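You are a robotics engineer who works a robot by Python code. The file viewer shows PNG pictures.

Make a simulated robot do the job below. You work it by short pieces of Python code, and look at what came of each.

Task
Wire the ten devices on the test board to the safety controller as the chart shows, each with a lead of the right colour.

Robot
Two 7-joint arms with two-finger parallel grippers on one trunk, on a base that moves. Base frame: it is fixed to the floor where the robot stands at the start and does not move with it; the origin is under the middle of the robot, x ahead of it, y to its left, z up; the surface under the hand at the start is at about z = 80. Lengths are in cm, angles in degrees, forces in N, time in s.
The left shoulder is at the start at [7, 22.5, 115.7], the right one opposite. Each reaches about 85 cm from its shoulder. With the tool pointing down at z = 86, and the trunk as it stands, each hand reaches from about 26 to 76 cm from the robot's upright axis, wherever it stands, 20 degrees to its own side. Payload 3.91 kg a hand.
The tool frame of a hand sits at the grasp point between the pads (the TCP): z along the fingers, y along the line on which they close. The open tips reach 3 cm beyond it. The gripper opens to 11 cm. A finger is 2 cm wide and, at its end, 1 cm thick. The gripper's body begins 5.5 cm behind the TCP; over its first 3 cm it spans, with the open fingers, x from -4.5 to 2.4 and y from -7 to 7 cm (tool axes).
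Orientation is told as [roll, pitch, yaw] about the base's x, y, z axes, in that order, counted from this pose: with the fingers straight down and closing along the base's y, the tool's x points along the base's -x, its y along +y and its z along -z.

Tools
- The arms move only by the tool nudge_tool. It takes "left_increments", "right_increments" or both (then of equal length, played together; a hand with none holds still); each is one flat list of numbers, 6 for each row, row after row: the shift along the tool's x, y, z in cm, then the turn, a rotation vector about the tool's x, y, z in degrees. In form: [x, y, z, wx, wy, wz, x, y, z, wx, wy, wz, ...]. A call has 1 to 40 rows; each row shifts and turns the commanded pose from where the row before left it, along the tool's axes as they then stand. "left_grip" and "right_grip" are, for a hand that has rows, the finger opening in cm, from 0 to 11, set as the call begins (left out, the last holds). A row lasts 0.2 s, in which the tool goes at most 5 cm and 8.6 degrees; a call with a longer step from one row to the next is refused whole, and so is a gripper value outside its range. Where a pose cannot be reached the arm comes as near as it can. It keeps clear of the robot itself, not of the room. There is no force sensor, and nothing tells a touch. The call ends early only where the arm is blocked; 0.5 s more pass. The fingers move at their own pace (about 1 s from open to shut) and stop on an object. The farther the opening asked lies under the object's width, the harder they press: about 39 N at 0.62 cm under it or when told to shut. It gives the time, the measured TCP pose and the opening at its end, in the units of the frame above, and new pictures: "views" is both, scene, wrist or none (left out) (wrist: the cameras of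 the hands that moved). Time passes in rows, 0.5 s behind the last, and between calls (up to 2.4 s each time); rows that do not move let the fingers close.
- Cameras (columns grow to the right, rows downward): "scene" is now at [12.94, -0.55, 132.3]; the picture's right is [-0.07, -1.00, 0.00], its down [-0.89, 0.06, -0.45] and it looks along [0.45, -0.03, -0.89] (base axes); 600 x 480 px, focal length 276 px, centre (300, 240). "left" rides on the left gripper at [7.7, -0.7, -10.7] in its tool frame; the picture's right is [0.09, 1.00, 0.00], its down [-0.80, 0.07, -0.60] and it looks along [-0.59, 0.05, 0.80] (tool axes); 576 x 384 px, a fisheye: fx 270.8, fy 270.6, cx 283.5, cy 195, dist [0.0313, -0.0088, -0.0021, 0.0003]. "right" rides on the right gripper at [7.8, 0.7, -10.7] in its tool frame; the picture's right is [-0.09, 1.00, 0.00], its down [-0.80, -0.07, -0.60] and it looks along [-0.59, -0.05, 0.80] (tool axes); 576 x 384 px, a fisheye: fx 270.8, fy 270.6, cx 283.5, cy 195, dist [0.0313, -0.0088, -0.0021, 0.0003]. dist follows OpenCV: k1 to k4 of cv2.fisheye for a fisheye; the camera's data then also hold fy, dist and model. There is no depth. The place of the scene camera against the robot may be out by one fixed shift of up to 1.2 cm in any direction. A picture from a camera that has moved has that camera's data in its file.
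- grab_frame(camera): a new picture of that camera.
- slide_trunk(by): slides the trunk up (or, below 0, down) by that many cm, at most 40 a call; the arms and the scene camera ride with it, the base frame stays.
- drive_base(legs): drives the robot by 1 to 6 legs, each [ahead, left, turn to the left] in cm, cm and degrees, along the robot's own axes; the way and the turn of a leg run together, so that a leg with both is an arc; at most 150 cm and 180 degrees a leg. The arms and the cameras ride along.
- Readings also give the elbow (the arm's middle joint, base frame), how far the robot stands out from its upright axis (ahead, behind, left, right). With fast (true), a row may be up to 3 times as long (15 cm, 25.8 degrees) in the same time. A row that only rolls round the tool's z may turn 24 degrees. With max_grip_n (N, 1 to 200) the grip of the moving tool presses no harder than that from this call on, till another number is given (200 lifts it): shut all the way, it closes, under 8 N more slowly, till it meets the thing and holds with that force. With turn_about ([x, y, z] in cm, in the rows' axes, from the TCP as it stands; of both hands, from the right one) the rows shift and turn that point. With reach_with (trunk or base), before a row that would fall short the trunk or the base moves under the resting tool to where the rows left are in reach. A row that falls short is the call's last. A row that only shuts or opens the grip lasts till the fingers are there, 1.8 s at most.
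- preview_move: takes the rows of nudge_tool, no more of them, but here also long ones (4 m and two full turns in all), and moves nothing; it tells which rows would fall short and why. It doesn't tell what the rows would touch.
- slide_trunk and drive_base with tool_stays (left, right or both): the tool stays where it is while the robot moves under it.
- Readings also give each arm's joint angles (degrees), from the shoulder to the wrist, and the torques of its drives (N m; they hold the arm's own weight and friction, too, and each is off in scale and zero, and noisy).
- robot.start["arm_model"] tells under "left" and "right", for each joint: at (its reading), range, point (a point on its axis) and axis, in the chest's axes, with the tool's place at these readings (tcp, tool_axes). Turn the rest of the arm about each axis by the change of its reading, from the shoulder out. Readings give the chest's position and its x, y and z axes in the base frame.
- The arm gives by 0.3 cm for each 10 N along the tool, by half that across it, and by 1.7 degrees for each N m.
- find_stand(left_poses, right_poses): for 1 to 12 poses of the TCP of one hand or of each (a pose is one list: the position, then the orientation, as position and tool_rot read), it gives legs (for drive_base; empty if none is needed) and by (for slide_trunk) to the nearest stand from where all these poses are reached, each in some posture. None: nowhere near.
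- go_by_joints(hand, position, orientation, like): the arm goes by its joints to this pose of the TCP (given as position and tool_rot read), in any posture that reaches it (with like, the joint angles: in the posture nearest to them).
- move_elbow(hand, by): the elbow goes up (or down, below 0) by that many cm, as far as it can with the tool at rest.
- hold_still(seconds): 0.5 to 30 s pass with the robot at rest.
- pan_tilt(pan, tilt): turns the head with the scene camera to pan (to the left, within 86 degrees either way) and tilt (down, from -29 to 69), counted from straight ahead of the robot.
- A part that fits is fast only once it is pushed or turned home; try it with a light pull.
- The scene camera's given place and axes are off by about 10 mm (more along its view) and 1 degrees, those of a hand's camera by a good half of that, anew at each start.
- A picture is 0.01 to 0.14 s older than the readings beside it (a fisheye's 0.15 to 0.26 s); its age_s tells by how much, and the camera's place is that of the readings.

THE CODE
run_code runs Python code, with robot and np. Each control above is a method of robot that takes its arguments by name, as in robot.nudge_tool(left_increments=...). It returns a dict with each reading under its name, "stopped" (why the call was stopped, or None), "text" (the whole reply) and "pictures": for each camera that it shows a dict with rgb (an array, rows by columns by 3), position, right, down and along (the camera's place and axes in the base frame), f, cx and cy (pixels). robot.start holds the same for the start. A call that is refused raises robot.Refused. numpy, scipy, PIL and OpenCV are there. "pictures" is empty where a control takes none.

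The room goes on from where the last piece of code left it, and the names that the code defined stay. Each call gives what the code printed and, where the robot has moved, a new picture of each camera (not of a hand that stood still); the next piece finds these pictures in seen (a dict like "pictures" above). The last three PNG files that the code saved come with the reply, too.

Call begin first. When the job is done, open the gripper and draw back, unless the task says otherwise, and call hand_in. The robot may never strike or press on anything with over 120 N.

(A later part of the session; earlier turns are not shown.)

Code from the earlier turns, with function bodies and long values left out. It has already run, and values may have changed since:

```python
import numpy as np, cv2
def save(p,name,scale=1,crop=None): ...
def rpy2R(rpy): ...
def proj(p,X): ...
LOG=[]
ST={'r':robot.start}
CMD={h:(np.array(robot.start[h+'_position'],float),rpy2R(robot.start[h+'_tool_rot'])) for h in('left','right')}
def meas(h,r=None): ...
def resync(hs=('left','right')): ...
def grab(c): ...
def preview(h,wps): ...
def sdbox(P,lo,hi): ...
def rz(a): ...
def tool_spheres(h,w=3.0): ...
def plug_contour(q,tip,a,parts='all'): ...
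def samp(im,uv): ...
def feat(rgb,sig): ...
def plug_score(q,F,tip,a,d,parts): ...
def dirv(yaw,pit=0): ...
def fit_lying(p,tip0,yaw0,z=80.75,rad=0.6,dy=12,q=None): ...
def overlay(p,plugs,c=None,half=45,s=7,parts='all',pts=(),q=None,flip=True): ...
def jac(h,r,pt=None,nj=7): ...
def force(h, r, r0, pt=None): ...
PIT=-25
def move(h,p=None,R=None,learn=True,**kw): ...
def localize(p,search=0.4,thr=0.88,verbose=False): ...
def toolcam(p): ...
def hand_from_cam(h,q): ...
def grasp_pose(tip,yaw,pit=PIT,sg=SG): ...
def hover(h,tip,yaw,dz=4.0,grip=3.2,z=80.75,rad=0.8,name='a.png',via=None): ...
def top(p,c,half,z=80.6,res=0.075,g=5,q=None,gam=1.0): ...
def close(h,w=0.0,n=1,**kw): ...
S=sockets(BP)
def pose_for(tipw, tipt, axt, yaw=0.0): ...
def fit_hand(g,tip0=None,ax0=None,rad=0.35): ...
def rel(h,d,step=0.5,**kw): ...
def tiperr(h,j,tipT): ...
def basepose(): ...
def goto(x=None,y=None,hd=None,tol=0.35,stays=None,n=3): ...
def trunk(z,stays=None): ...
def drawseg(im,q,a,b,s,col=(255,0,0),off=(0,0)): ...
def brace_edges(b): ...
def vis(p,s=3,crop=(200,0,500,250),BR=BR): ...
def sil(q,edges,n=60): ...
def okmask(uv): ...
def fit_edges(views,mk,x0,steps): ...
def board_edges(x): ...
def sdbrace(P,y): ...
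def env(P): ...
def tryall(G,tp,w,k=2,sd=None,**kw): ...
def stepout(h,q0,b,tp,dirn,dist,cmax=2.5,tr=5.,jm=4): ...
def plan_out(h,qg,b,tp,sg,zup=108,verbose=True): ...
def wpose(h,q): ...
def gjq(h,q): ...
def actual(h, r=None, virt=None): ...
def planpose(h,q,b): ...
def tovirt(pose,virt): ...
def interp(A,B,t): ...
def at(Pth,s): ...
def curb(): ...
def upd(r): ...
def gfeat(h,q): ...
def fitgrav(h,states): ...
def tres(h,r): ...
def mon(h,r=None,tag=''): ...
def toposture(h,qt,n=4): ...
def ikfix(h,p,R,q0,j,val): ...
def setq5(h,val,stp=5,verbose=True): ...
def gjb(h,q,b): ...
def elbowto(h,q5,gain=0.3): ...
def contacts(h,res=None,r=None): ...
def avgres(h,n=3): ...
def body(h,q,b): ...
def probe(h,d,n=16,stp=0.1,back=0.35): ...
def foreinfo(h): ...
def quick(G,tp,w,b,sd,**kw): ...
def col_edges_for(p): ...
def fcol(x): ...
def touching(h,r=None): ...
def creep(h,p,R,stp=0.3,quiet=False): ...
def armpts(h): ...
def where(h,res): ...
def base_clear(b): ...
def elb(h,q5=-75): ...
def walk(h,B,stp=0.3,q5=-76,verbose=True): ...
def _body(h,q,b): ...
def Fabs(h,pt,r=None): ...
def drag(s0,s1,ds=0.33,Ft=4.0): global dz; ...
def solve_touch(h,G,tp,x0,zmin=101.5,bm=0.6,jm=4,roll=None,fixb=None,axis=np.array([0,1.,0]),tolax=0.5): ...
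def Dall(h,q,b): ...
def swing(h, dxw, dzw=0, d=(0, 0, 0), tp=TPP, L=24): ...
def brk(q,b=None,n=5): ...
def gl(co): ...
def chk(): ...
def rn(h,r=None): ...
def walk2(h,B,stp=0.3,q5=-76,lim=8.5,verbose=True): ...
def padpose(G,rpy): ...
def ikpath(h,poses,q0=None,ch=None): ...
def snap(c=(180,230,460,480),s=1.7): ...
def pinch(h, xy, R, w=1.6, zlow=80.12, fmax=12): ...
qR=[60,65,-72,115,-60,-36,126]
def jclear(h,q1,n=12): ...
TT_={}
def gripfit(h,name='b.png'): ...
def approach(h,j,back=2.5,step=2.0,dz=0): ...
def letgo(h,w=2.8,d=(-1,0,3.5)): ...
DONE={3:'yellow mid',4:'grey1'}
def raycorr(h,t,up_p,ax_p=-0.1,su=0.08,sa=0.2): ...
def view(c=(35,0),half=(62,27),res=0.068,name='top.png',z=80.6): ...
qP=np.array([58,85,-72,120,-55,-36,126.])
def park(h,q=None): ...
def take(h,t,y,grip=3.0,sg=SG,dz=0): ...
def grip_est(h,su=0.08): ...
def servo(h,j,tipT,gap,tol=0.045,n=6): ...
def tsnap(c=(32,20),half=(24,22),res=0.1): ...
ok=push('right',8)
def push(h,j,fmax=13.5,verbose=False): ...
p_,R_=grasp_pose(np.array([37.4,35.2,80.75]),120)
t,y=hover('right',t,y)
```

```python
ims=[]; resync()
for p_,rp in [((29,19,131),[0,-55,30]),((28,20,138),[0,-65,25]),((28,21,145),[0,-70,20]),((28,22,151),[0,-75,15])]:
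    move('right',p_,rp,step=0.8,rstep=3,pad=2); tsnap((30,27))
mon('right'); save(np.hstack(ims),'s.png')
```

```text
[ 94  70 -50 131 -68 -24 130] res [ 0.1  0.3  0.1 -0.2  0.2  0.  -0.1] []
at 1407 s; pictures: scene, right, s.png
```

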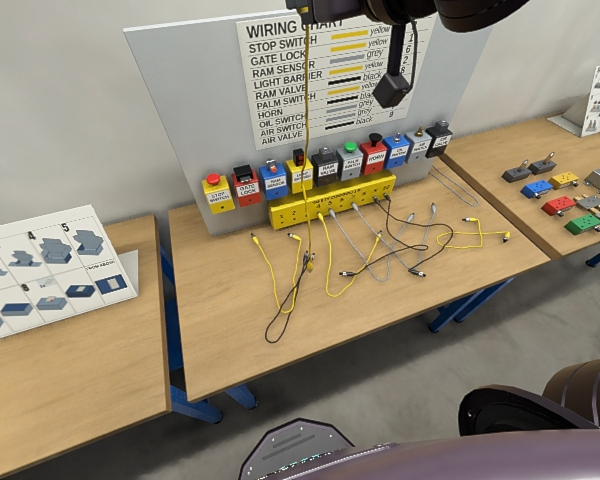

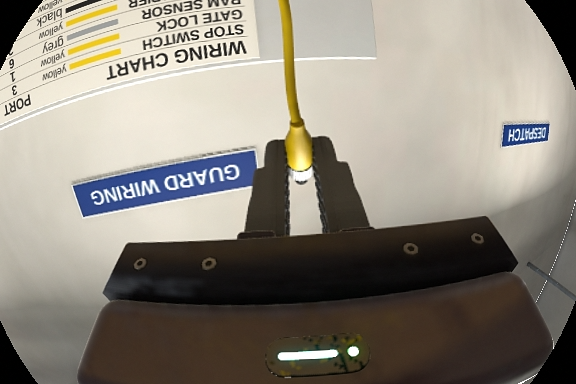

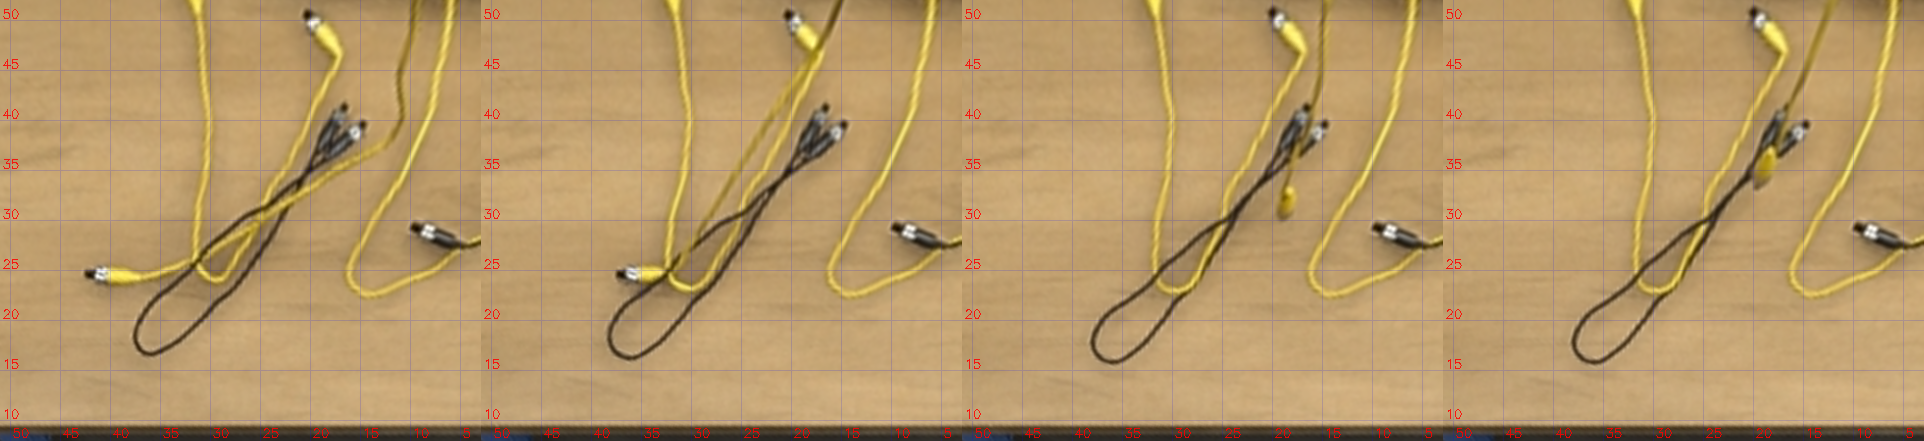

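```python
r=upd(robot.pan_tilt(pan=-15,tilt=50)); ims=[]; C_=(200,130,480,400)
goto(-20,56,None,n=1); goto(-17,67,None,n=1); upd(robot.hold_still(seconds=4)); resync(); p_=CMD['right'][0]; print(p_,meas('left')[0]); snap(C_,1.4)
move('right',(36,48,142.5),None,step=0.8,pad=1); snap(C_,1.4)
goto(-27,67,None,n=1); snap(C_,1.4)
trunk(132.6); snap(C_,1.4); resync()
move('right',(30,44,118),[0,-50,10],step=1.2,pad=1); snap(C_,1.4); save(np.hstack(ims),'s.png'); mon('right')
```

```text
base [-19.73  56.4   -0.1 ]
base [-16.86  67.12  -0.2 ]
[ 34.81  47.46 150.91] [ 24.23 109.32 121.35]
base [-26.67  67.15  -0.4 ]
 [ 72  68 -63 119 -60 -31 118] res [ 0.6  0.2  0.2 -0.3  0.   0.   0. ] []
at 1428 s; pictures: scene, right, left, s.png
```

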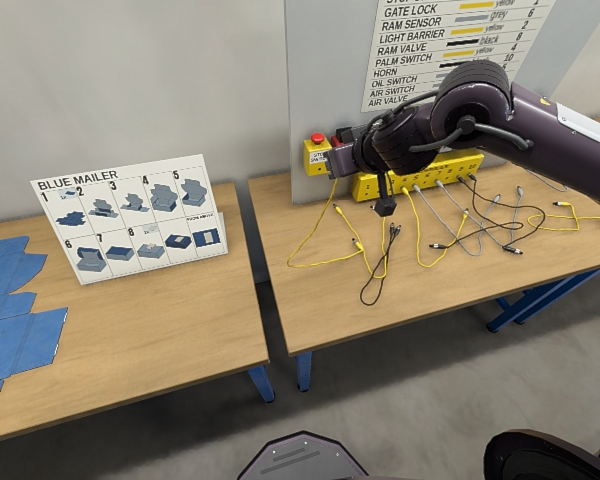

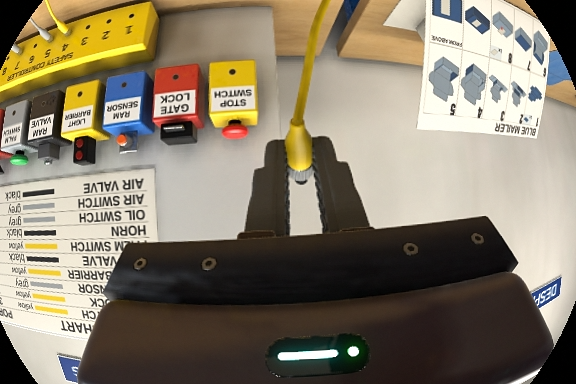

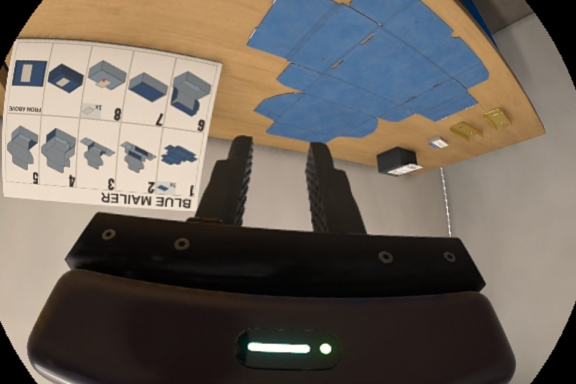

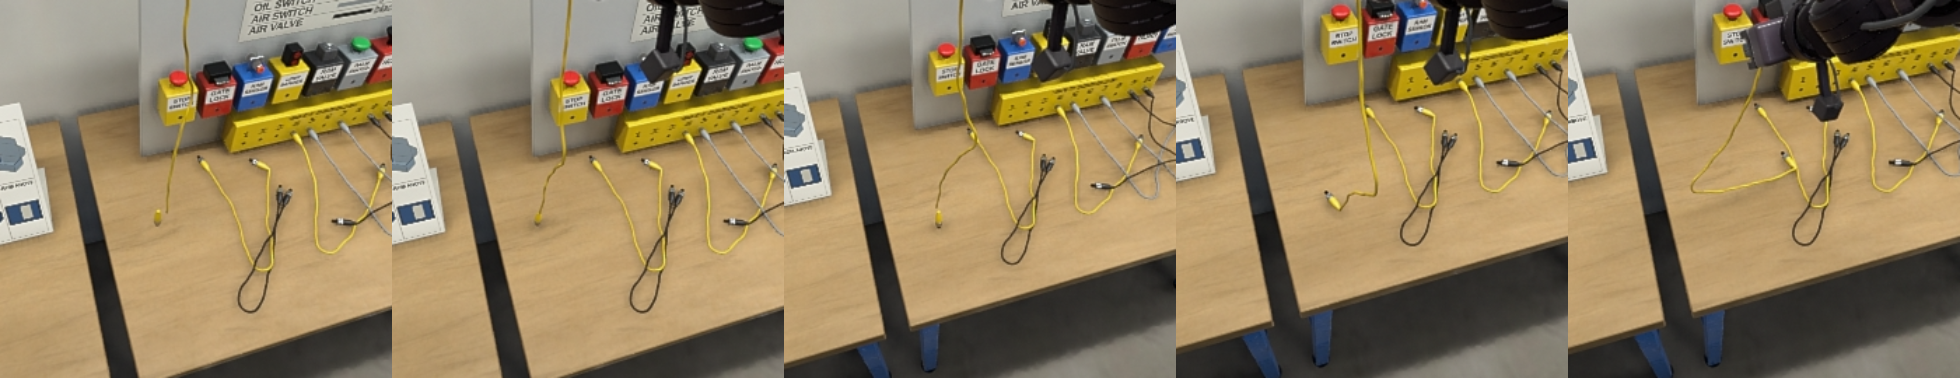

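```python
goto(-17,55,0,stays='right',n=1); move('right',(40,40,106),[0,PIT,0],step=1.5)
approach('right',10,step=1.5); mon('right'); grip_est('right'); g=grab('right'); q=localize(g,verbose=True); save(overlay(g,[],c=proj(q,S[10]),q=q,pts=[S[10],S[11],S[12]],half=80,s=4),'a.png')
r=ST['r']; b_=np.r_[r['robot x, y, heading'],r['chest position'][2]]; print(actual('right',virt=b_+[3.7,0,0,0]))
```

```text
base [-16.35  55.06  -0.1 ]
 [ 87  32 -97  79 -62 -19 134] res [ 0.4  0.1  0.   0.3 -0.1 -0.1 -0. ] []
in hand: up 0.07 side 0.11 ang 0.5 -0.2 score 1.09 width 1.36
  tip: up 0.19 axial -0.19
loc [0, 1, 2, 10, 11, 12, 13] [-0.11 -0.09 -0.13] [ 0.    0.01 -0.03] 0.08
{'dev-tip': 0.39, 'dev-box': 1.12, 'dev-finger': 1.36, 'dev-body': 2.62}
at 1439 s; pictures: scene, right, left, b.png, a.png
```

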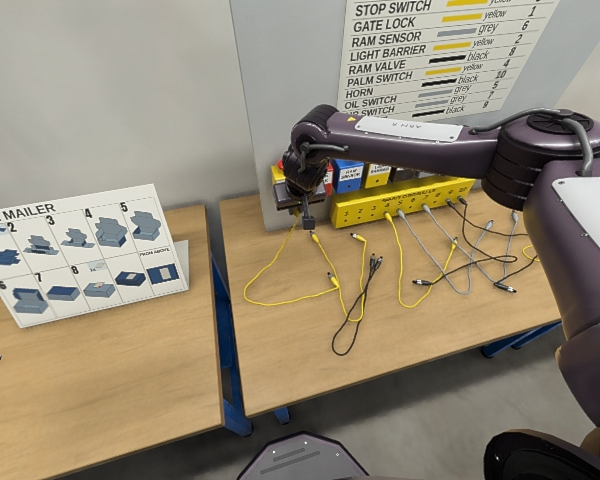

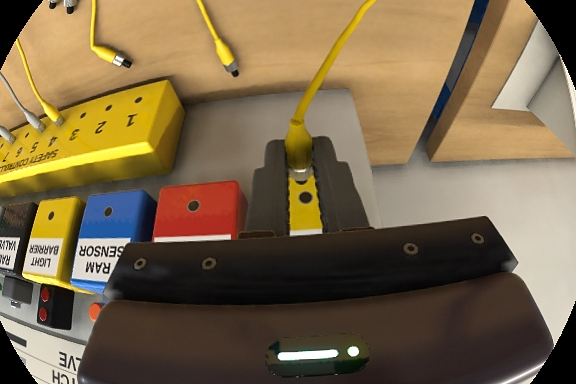

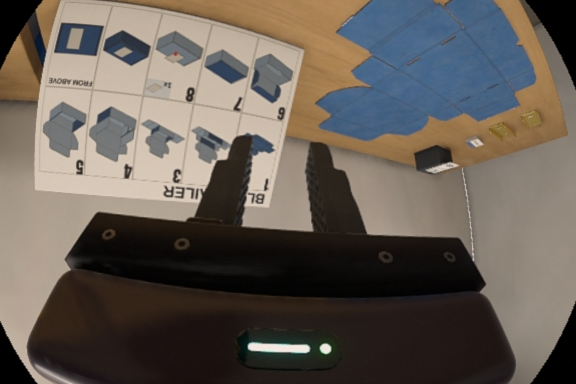

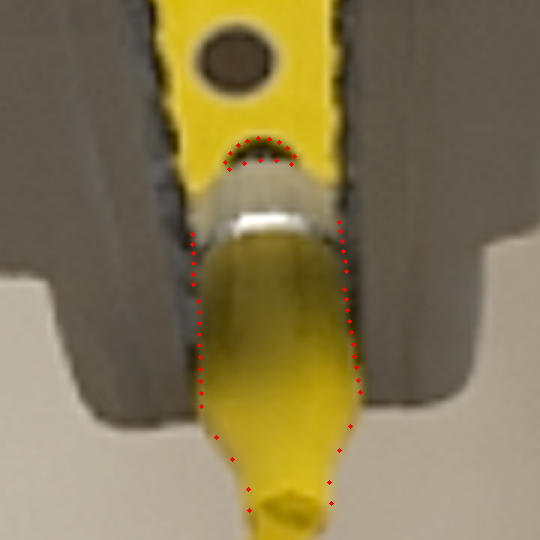

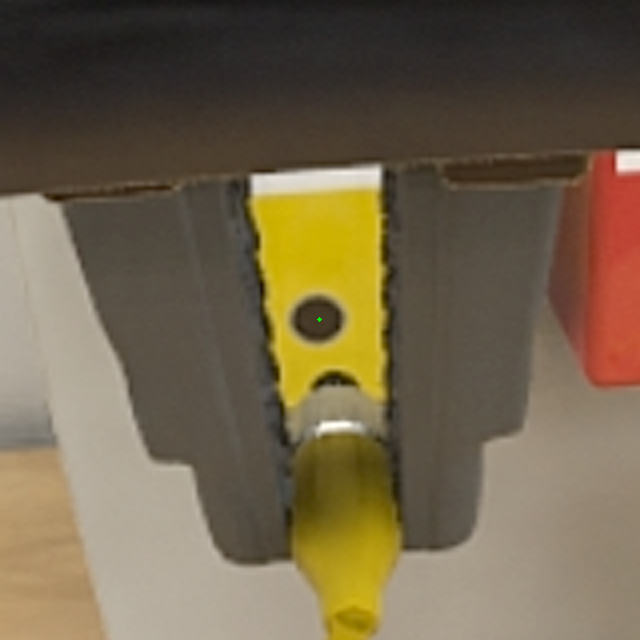

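```python
ok=push('right',10)
if ok:
    letgo('right',d=(-1.5,0,3.5)); DONE[10]='YB'; move('right',(38,36,110),None); g=grab('right'); save(g,'c.png',1.5)
    move('right',(32,22,106),None); gjq('right',np.array(qR,float)); goto(-17,35,0,n=2); park('right'); r=upd(robot.pan_tilt(pan=-8,tilt=52)); gs=view((35,28),(32,27),res=0.05)
```

```text
[-2.59 -0.18  0.01] n7 [-1.25 -0.14  0.01] n7 [-1.27 -0.06  0.02] n7
   [-1.27 -0.06  0.02] n7 [-0.28  0.11 -0.08] n5 [-0.3   0.07 -0.06] n6 [-0.33  0.01 -0.03] n3
-0.18:-0.19/1 -0.03:-0.08/-0 0.12:0.11/-1 0.27:0.09/1 0.42:0.22/3 0.57:0.34/3 0.72:0.43/5 0.87:0.59/8 1.02:0.58/9 1.17:0.66/9 1.32:0.83/8 1.47:1.04/8 1.62:1.13/12 1.77:1.13/15 | lateral [-0.   -0.03] [-1.3 -2. ] n 5
pull 1.23:1.14/6.9 1.03:1.14/1.9 0.88:1.14/-3.1 HELD
reseat [ 1.15 -0.01 -0.03] [-9.9 -1.7 -4.3]
base [-16.45  35.31  -0.3 ]
at 1468 s; pictures: scene, right, left, c.png, top.png
```

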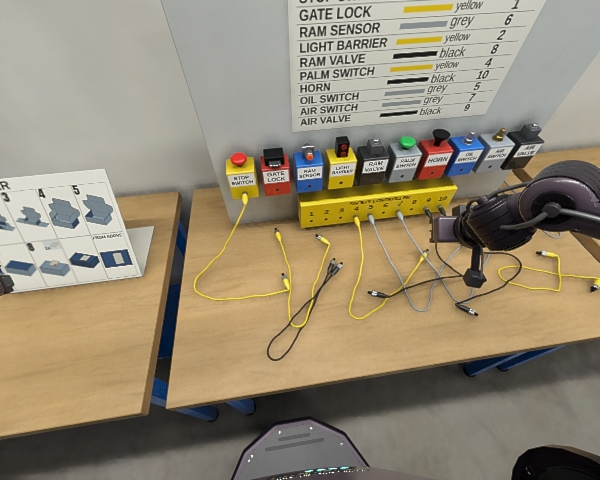

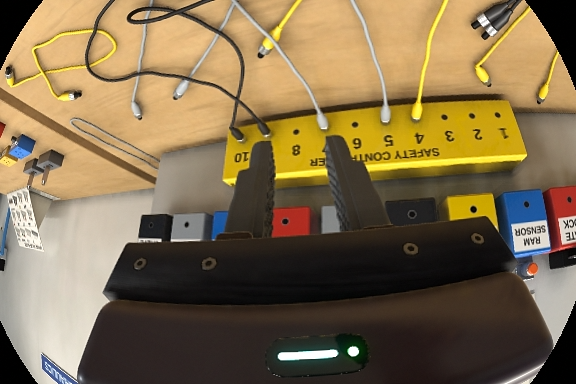

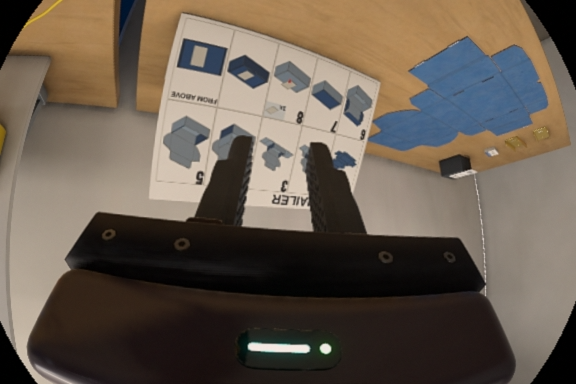

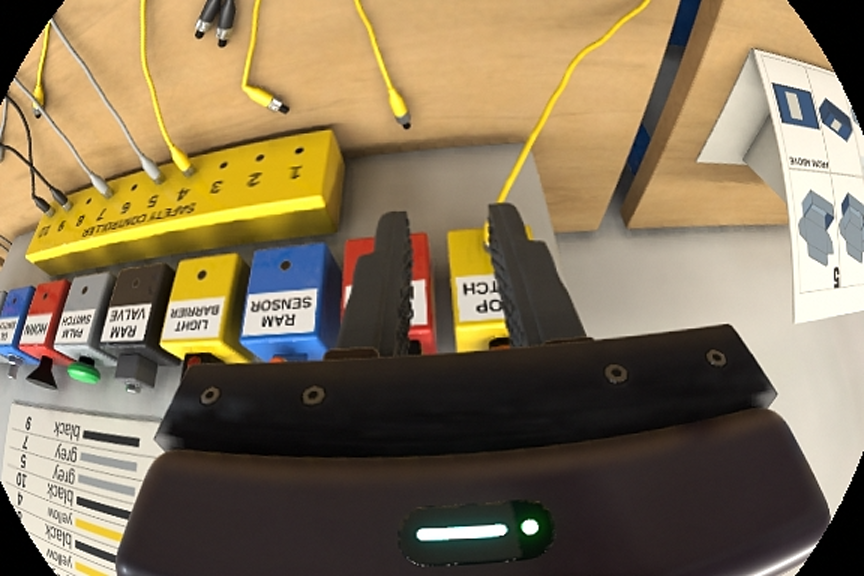

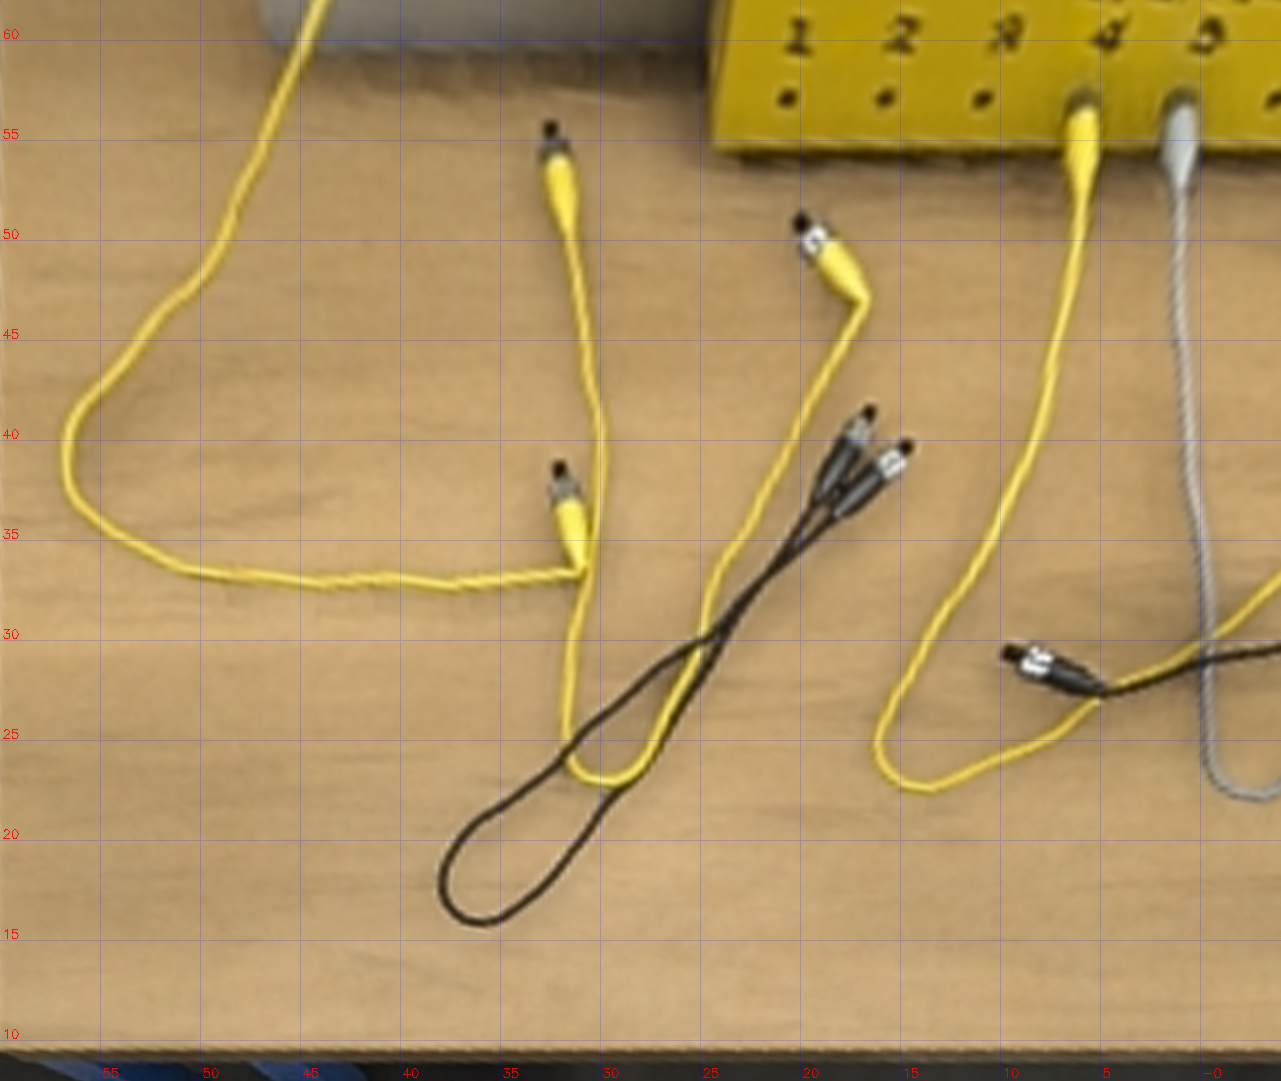

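```python
goto(-15,0,0,n=2); trunk(129); gjq('left',np.array(qR,float))
move('left',(37,17,95),[0,-15,-40],grip=5); move('left',(37,16,88),[0,-15,-40],pad=2); mon('left')
g=grab('left'); save(top(g,(37,17),(8,7),z=80.7,res=0.02,g=2,gam=0.7),'a.png')
tl,yl,s1=fit_lying(g,(41.4,16.8),-28,rad=0.8,dy=12); tr,yr,s2=fit_lying(g,(39.6,14.9),-48,rad=0.8,dy=12); print(tl,yl,s1,tr,yr,s2)
```

```text
base [-15.59   0.14  -0.1 ]
 [ 61  43 -78  90 -65 -21  87] res [-0.4  0.2  0.   0.3  0.  -0.1  0. ] []
[41.47 16.56 80.75] -31.23446086677656 0.5264785906250498 [39.75 14.68 80.75] -46.248509682817215 0.48759491763635365
at 1477 s; pictures: scene, right, left, a.png
```

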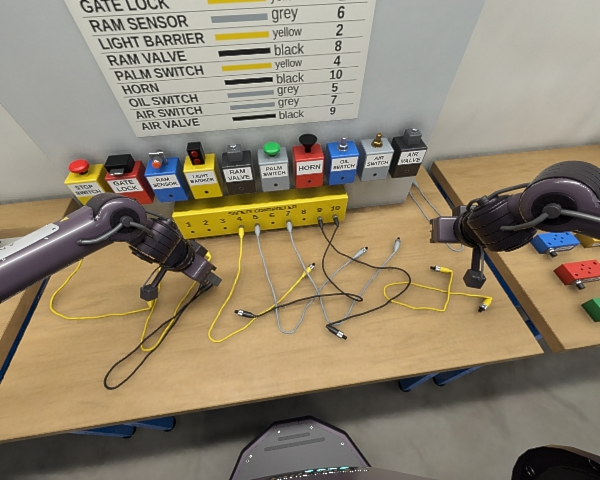

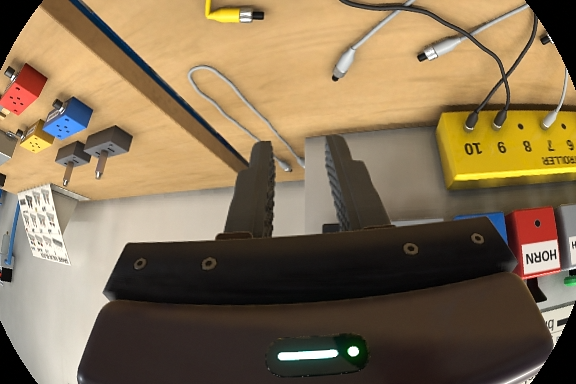

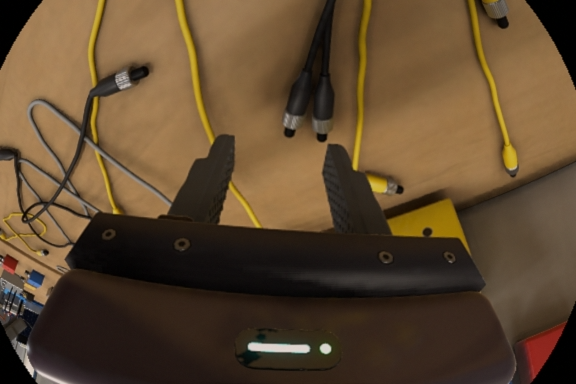

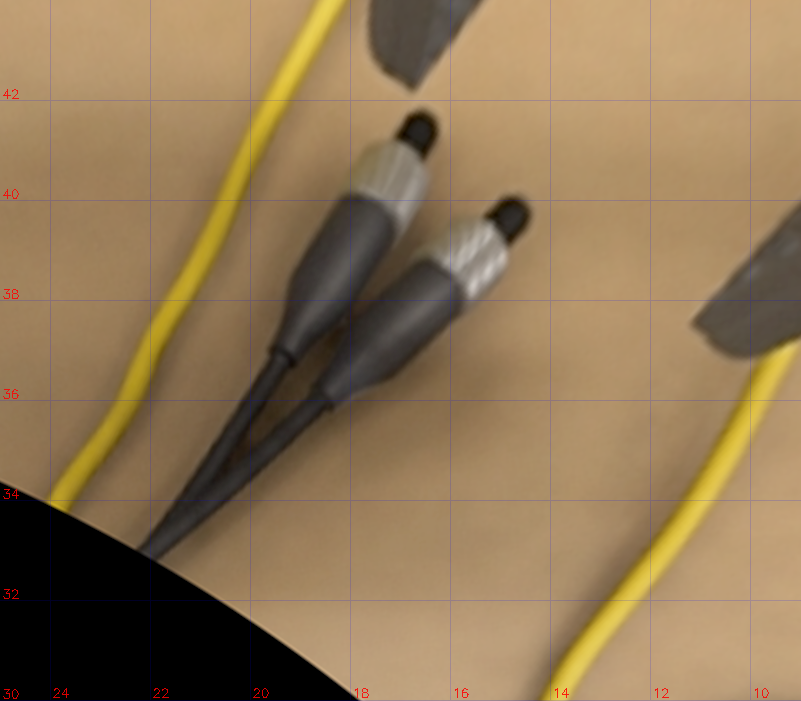

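```python
def nosemove(h,tip,yaw,d,dyaw=0,w=1.5,off=0):
    Rg=rpy2R([0,0,yaw]); c_=np.array(tip)+0.2*dirv(yaw)
    move(h,np.r_[c_[:2],86.5],Rg,grip=w,pad=2); g=grab(h); t,y,s=fit_lying(g,tip,yaw,rad=0.4,dy=4); print(t,round(y,1),round(s,2),actual(h)); c_=t+0.22*dirv(y)+off*dirv(y+90)
    if not pinch(h,c_[:2],Rg,w=w,zlow=80.3,fmax=10): return None
    move(h,CMD[h][0]+[d[0],d[1],0.25],rpy2R([0,0,yaw+dyaw]),step=0.8,rstep=4); close(h,2.2,max_grip_n=200); rel(h,[0,0,3],step=1.5)
    return t+[d[0],d[1],0],y+dyaw
o=nosemove('left',tr,yr,(-1.2,-1.9))
if o: t,y=hover('left',o[0],o[1],grip=2.6)
```

```text
[39.85 14.48 80.75] -46.3 0.54 {}
down [ 0.    0.01 -0.07] [ 0.3  0.7 -0. ]
width 0.69
plug [38.5  12.61 80.75] -50.7 score 0.52
at 1487 s; pictures: scene, left, a.png
```

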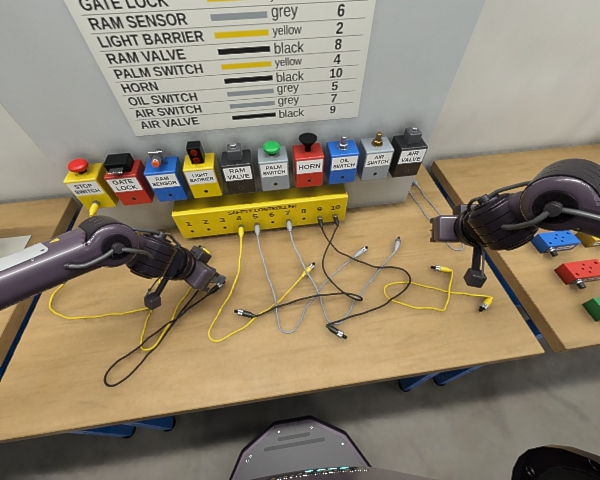

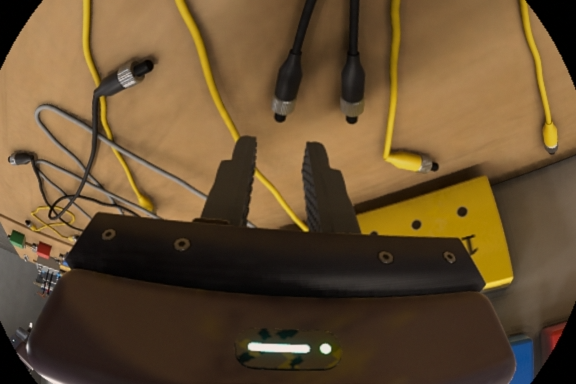

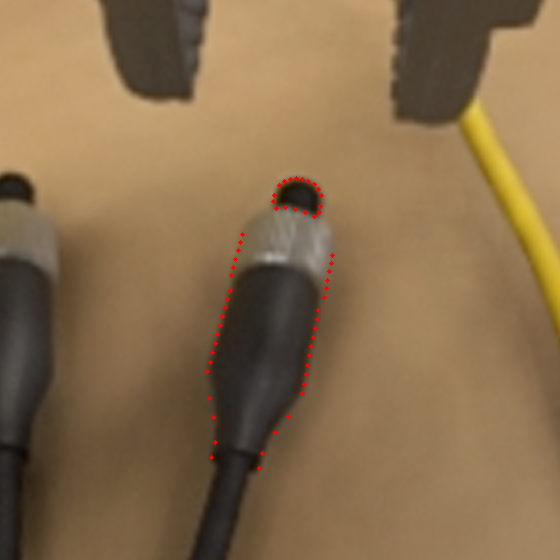

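```python
if take('left',t,y,grip=2.6):
    rel('left',[0,0,4],step=1.5,pad=1); grip_est('left'); ims=[]
    move('left',(33,12,100),[0,-35,-30],step=1.5,pad=1); tsnap((32,10),(30,22),0.11)
    move('left',(33,4,108),[0,-40,-20],step=1.5,pad=1); tsnap((32,10),(30,22),0.11)
    goto(-15,-14,None,n=1); tsnap((32,10),(30,22),0.11); save(np.hstack(ims),'s.png'); mon('left'); print(meas('left')[0],meas('right')[0])
```

```text
at [ 0.09  0.14 -0.03] width 1.34 F [-0.1  0.2  0.2]
in hand: up -0.07 side 0.03 ang -0.1 -0.9 score 1.00 width 1.34
  tip: up 0.09 axial -0.25
base [-14.64 -13.92   0.3 ]
 [ 84  36 -81 122 -77 -38 148] res [-0.7  0.3  0.3  0.2  0.1  0.1 -0.1] []
[ 33.79  -9.92 108.01] [ 32.73 -52.57  99.21]
at 1498 s; pictures: scene, right, left, b.png, s.png
```

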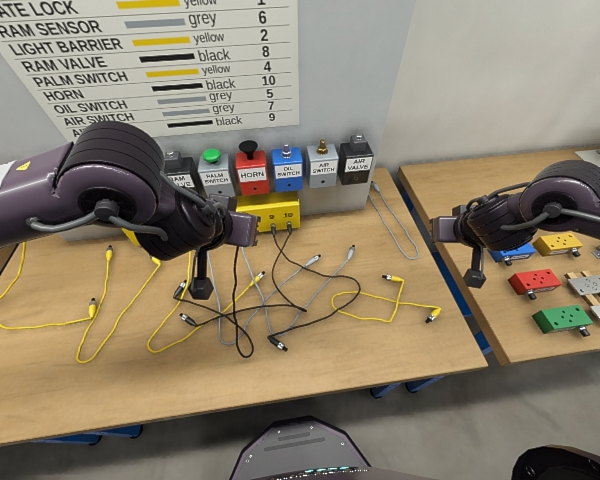

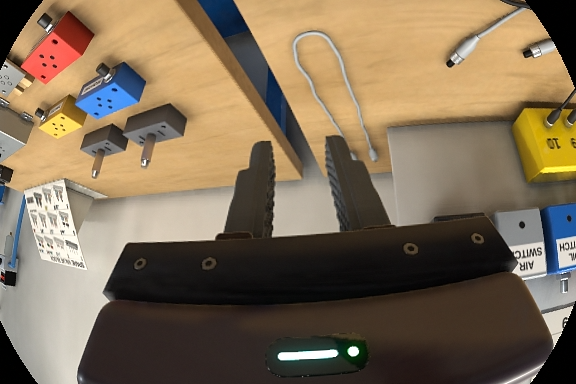

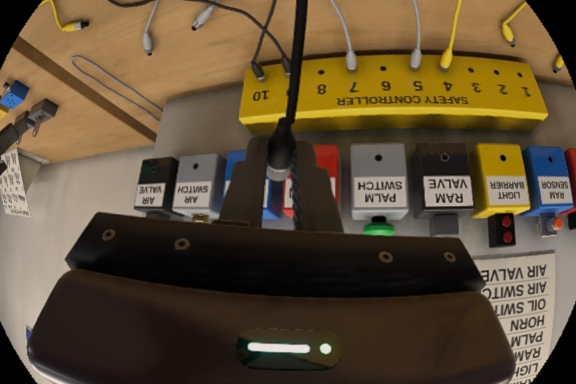

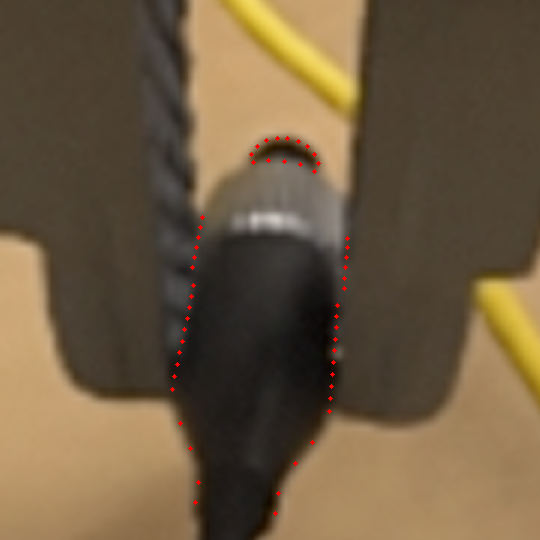

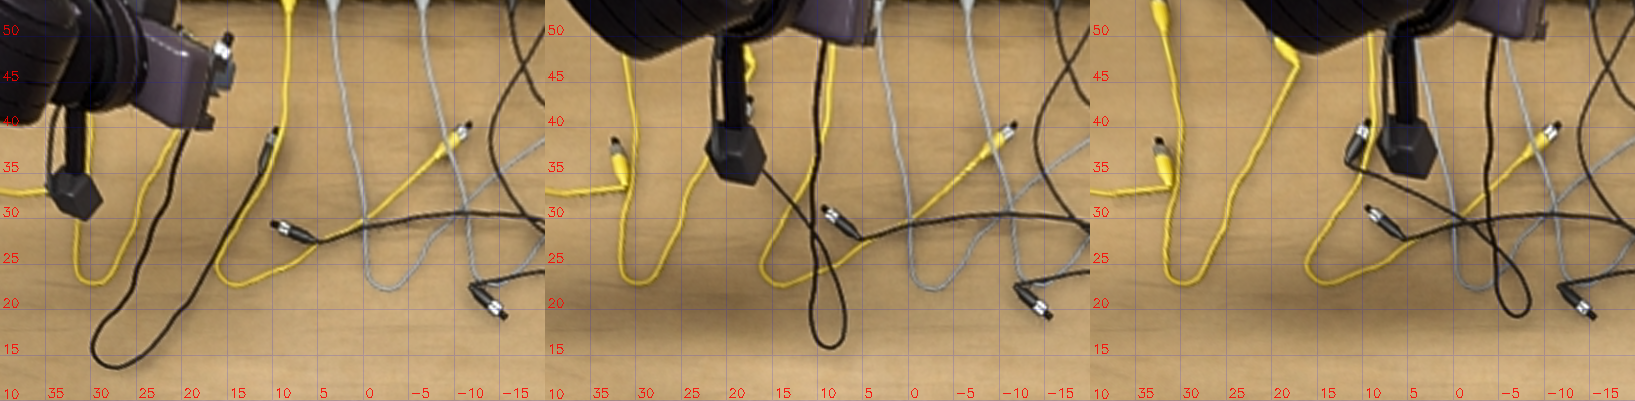

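```python
move('left',(40,-11,94),[0,PIT,0],step=1.5); approach('left',7,step=1.5); mon('left'); grip_est('left')
ok=push('left',7)
if ok: letgo('left'); DONE[7]='K2'; park('left'); r=upd(robot.pan_tilt(pan=0,tilt=52)); gs=view()
```

```text
[ 72  11 -96  62 -55 -29 133] res [ 0.5 -0.8  0.3 -0.1  0.   0.1 -0. ] []
in hand: up -0.05 side 0.02 ang -0.1 -0.9 score 0.75 width 1.34
  tip: up 0.09 axial -0.24
   [-2.37  0.09 -0.03] n4 [-1.39 -0.07  0.05] n3 [-1.39 -0.04  0.05] n3
   [-1.39 -0.04  0.05] n3 [-0.42  0.01  0.03] n3
-0.27:-0.34/-0 -0.12:-0.12/-0 0.03:-0.04/1 0.18:0.06/2 0.33:0.18/2 0.48:0.23/2 0.63:0.35/3 0.78:0.38/4 0.93:0.43/5 1.08:0.56/7 1.23:0.84/6 1.38:0.92/6 1.53:1.03/8 1.68:1.00/11 1.83:0.94/14 | lateral [-0.04  0.09] [ 1.9 -0.8] n 3
pull 1.04:1.01/3.4 0.84:1.00/-0.3 0.69:0.99/-3.5 HELD
reseat [1.   0.   0.04] [-5.8  1.   0.2]
at 1526 s; pictures: scene, left, b.png, top.png
```

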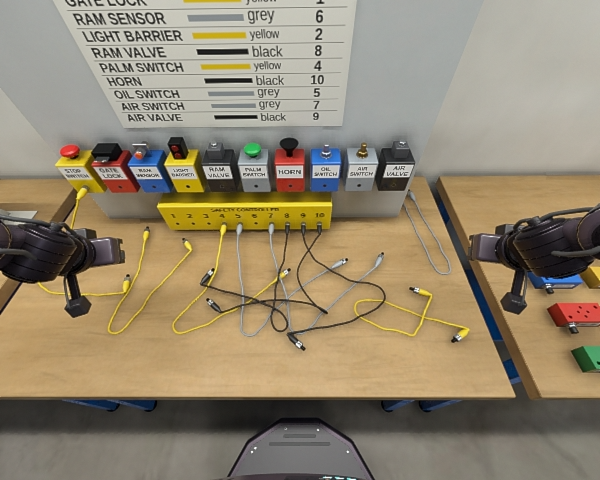

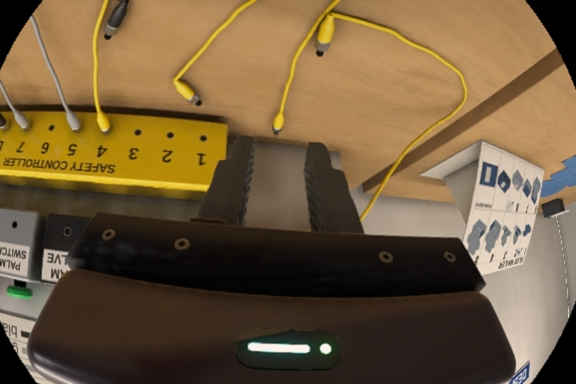

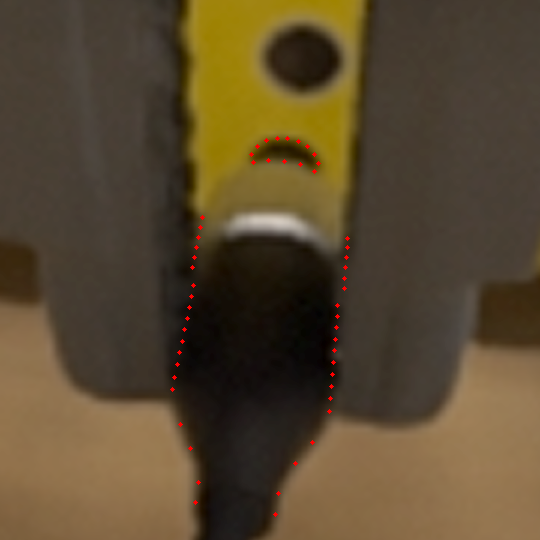

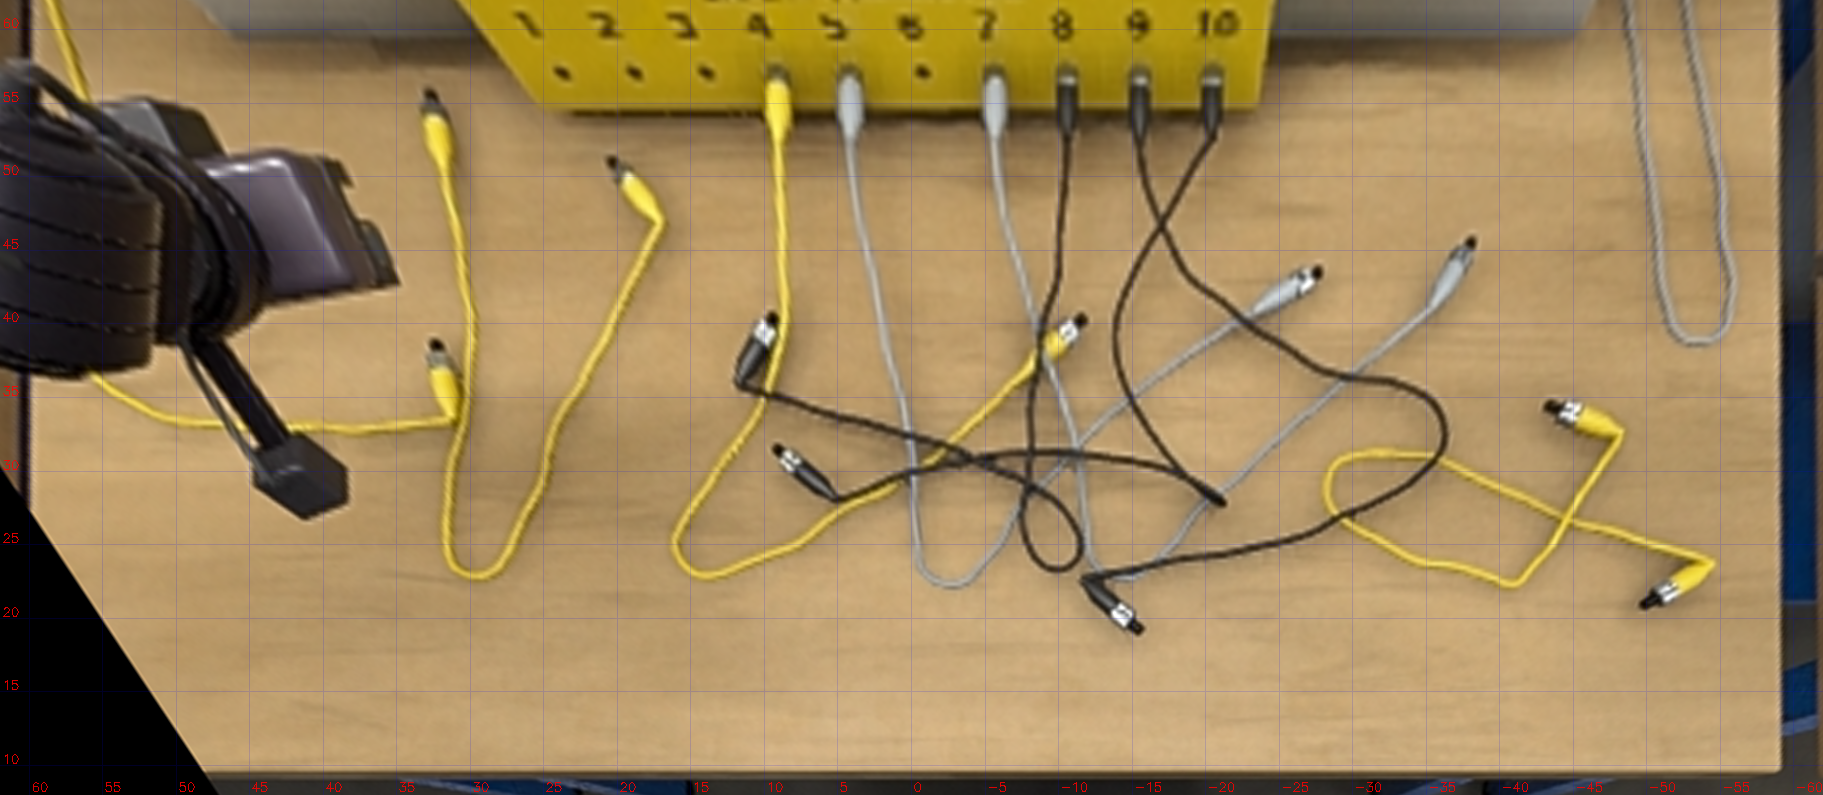

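```python
def tuck(h,x=40,y=43,z=-20):
    b=basepose(); sg=1 if h=='left' else -1; park(h) if np.abs(np.array(ST['r'][h+'_joint angles'])-qP).max()>25 else None
    move(h,np.r_[b[:2],ST['r']['chest position'][2]]+rz(b[2])@[x,sg*y,z],None)
tuck('left'); gjq('right',np.array(qR,float)); goto(-17,32,0,n=2)
t,y=hover('right',(50.9,20.2),39,via=93,dz=3.5); mon('right')
```

```text
base [-16.98  31.79   0.1 ]
plug [51.29 20.55 80.75] 38.4 score 0.65
 [ 64  26 -77  56 -52 -12  69] res [-0.2  0.   0.2 -0.  -0.  -0.1  0. ] [('dev-body', 2.2)]
at 1538 s; pictures: scene, right, left, a.png
```

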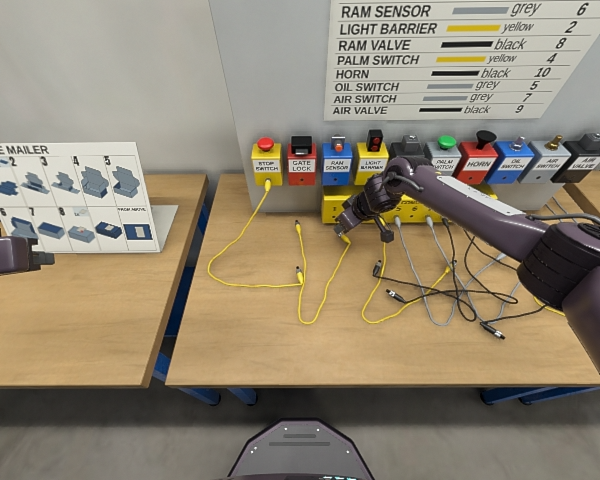

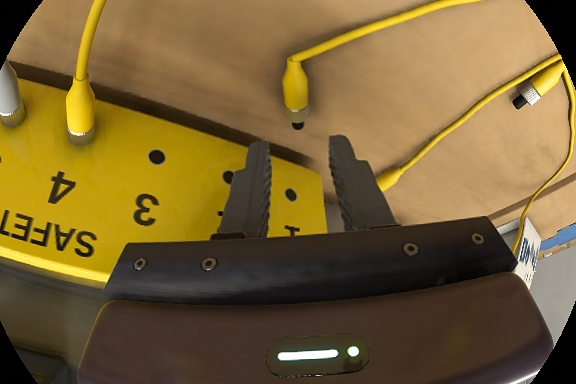

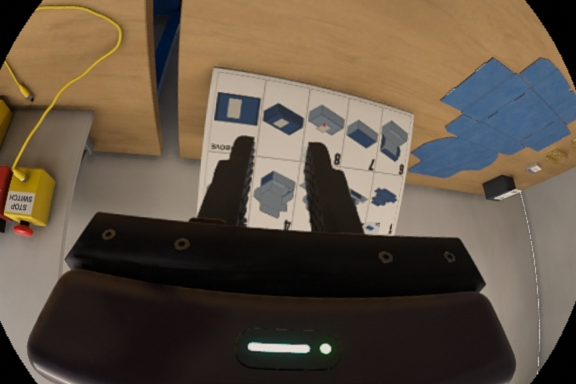

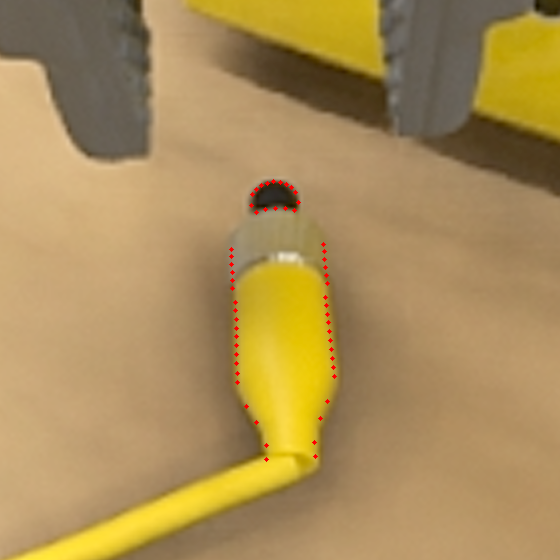

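```python
_env0=env
def env(P):
    E=_env0(P); E['ctl']=sdbox(P,[53.6,-23.3,81],[60,24.8,92.5]); return E
print(actual('right'))
def wire(h,j,name,via=None):
    if via is not None:
        for v in via: move(h,v,[0,PIT,0],step=1.5,rstep=5)
    approach(h,j,step=1.5); mon(h); grip_est(h); ok=push(h,j)
    if ok: letgo(h,d=(-1.5,0,3.5)); DONE[j]=name
    return ok
if take('right',t,y,grip=2.8):
    rel('right',[-2,0,3],step=1.5,pad=1); ok=wire('right',0,'YA',via=[(45,21,87.5)])
    if ok: move('right',(44,26,92),[0,PIT,0]); g=grab('right'); save(g,'c.png',1.5)
```

```text
{'ctl-tip': 1.71, 'ctl-body': 1.73, 'dev-body': 2.2, 'ctl-finger': 2.22}
at [ 0.04 -0.1   0.08] width 1.34 F [ 0.7  0.4 -1.1]
 [ 59  22 -70  64 -55 -41 109] res [ 0.1 -0.4  0.  -0.   0.1  0.  -0. ] []
in hand: up -0.09 side 0.07 ang -0.3 0.3 score 1.03 width 1.33
  tip: up 0.00 axial -0.16
   [-2.58 -0.12 -0.09] n3 [-1.32 -0.07  0.02] n3
   [-1.32 -0.07  0.02] n3 [-0.39  0.01 -0.02] n3
-0.24:-0.19/-0 -0.09:-0.01/0 0.06:0.02/-0 0.21:0.23/1 0.36:0.27/1 0.51:0.37/4 0.66:0.60/3 0.81:0.68/5 0.96:0.74/7 1.11:0.77/9 1.26:0.87/11 1.41:1.08/9 1.56:1.24/9 1.71:1.32/11 1.86:1.34/15 | lateral [-0.03 -0.11] [-1.8  2. ] n 3
pull 1.44:1.31/8.0 1.24:1.31/4.6 1.09:1.31/0.4 0.94:1.28/-3.6 HELD
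reseat [ 1.3  -0.01 -0.09] [-12.8  -1.4   1.2]
at 1561 s; pictures: scene, right, b.png, c.png
```

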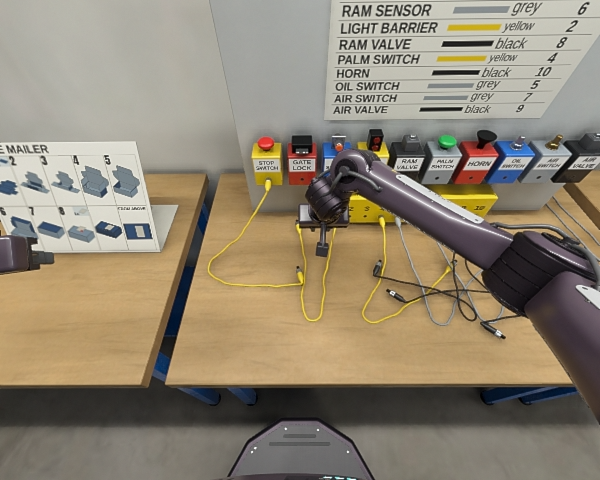

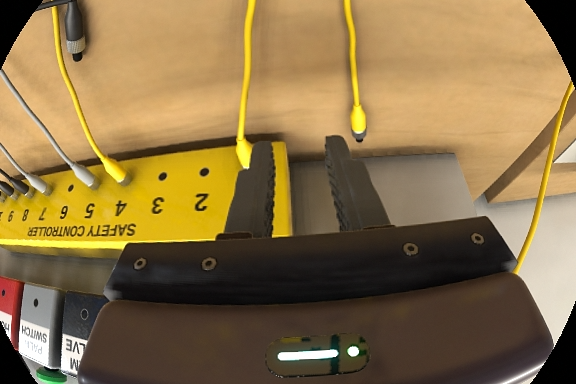

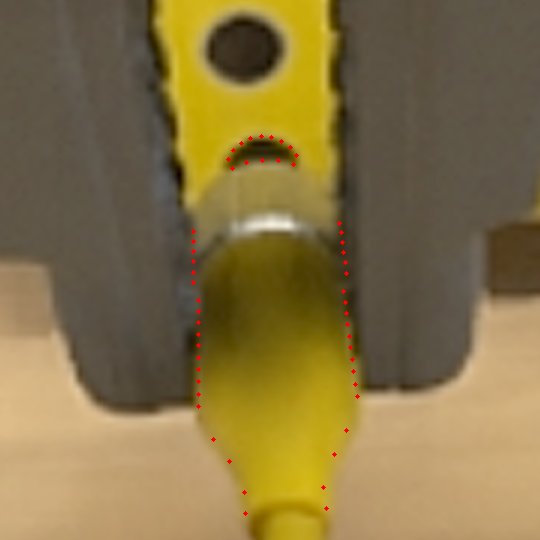

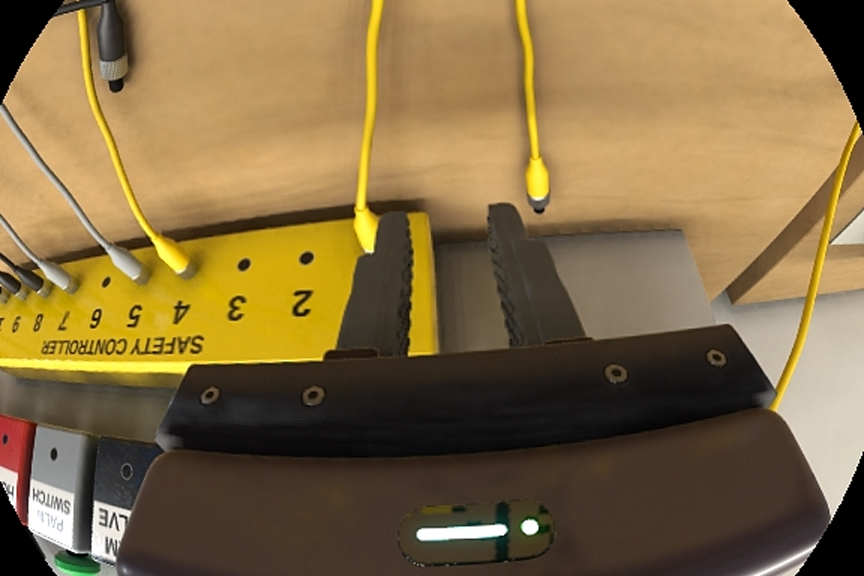

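```python
def clr(h,p,R,w=3.0):
    Sx,N=tool_spheres(h,w); P_=np.array(p)+Sx[:,:3]@R.T; E=env(P_); out={}
    for k in E:
        if k=='table': continue
        D=E[k]-Sx[:,3]; j=D.argmin()
        if D[j]<3: out[k+'-'+N[j]]=round(float(D[j]),1)
    return out
p_,R_=grasp_pose(np.array([55.8,32.7,80.75]),8)
for d in [(1.5,0,4),(0,0,3),(0,0,1.6),(0,0,0),(-1,0,3)]: print(d,clr('right',p_+d,R_))
goto(-15,42,0,stays='right',n=1)
move('right',p_+[-6,0,4],R_,grip=3.0); move('right',p_+[-0.5,0,2.5],R_,step=1.5,pad=2); mon('right')
g=grab('right'); t,y,s=fit_lying(g,(55.8,32.7),8,rad=0.8); print(t,y,s); save(overlay(g,[(t,dirv(y))],half=70,s=4),'a.png')
```

```text
(1.5, 0, 4) {'dev-box': -0.8, 'ctl-body': 2.0}
(0, 0, 3) {'dev-box': 1.0, 'ctl-body': 2.6}
(0, 0, 1.6) {'dev-box': 1.7, 'ctl-body': 2.6}
(0, 0, 0) {'dev-box': 2.9, 'ctl-body': 2.6}
(-1, 0, 3) {'dev-box': 1.9}
base [-15.25  42.24   0.3 ]
 [ 59  18 -71  55 -50 -34  96] res [ 0.3 -0.7  0.1 -0.2  0.   0.  -0. ] [('dev-box', 1.58), ('ctl-body', 2.74)]
[55.89 32.55 80.75] 10.168236717417034 0.5767630764772264
at 1567 s; pictures: scene, right, left, a.png
```

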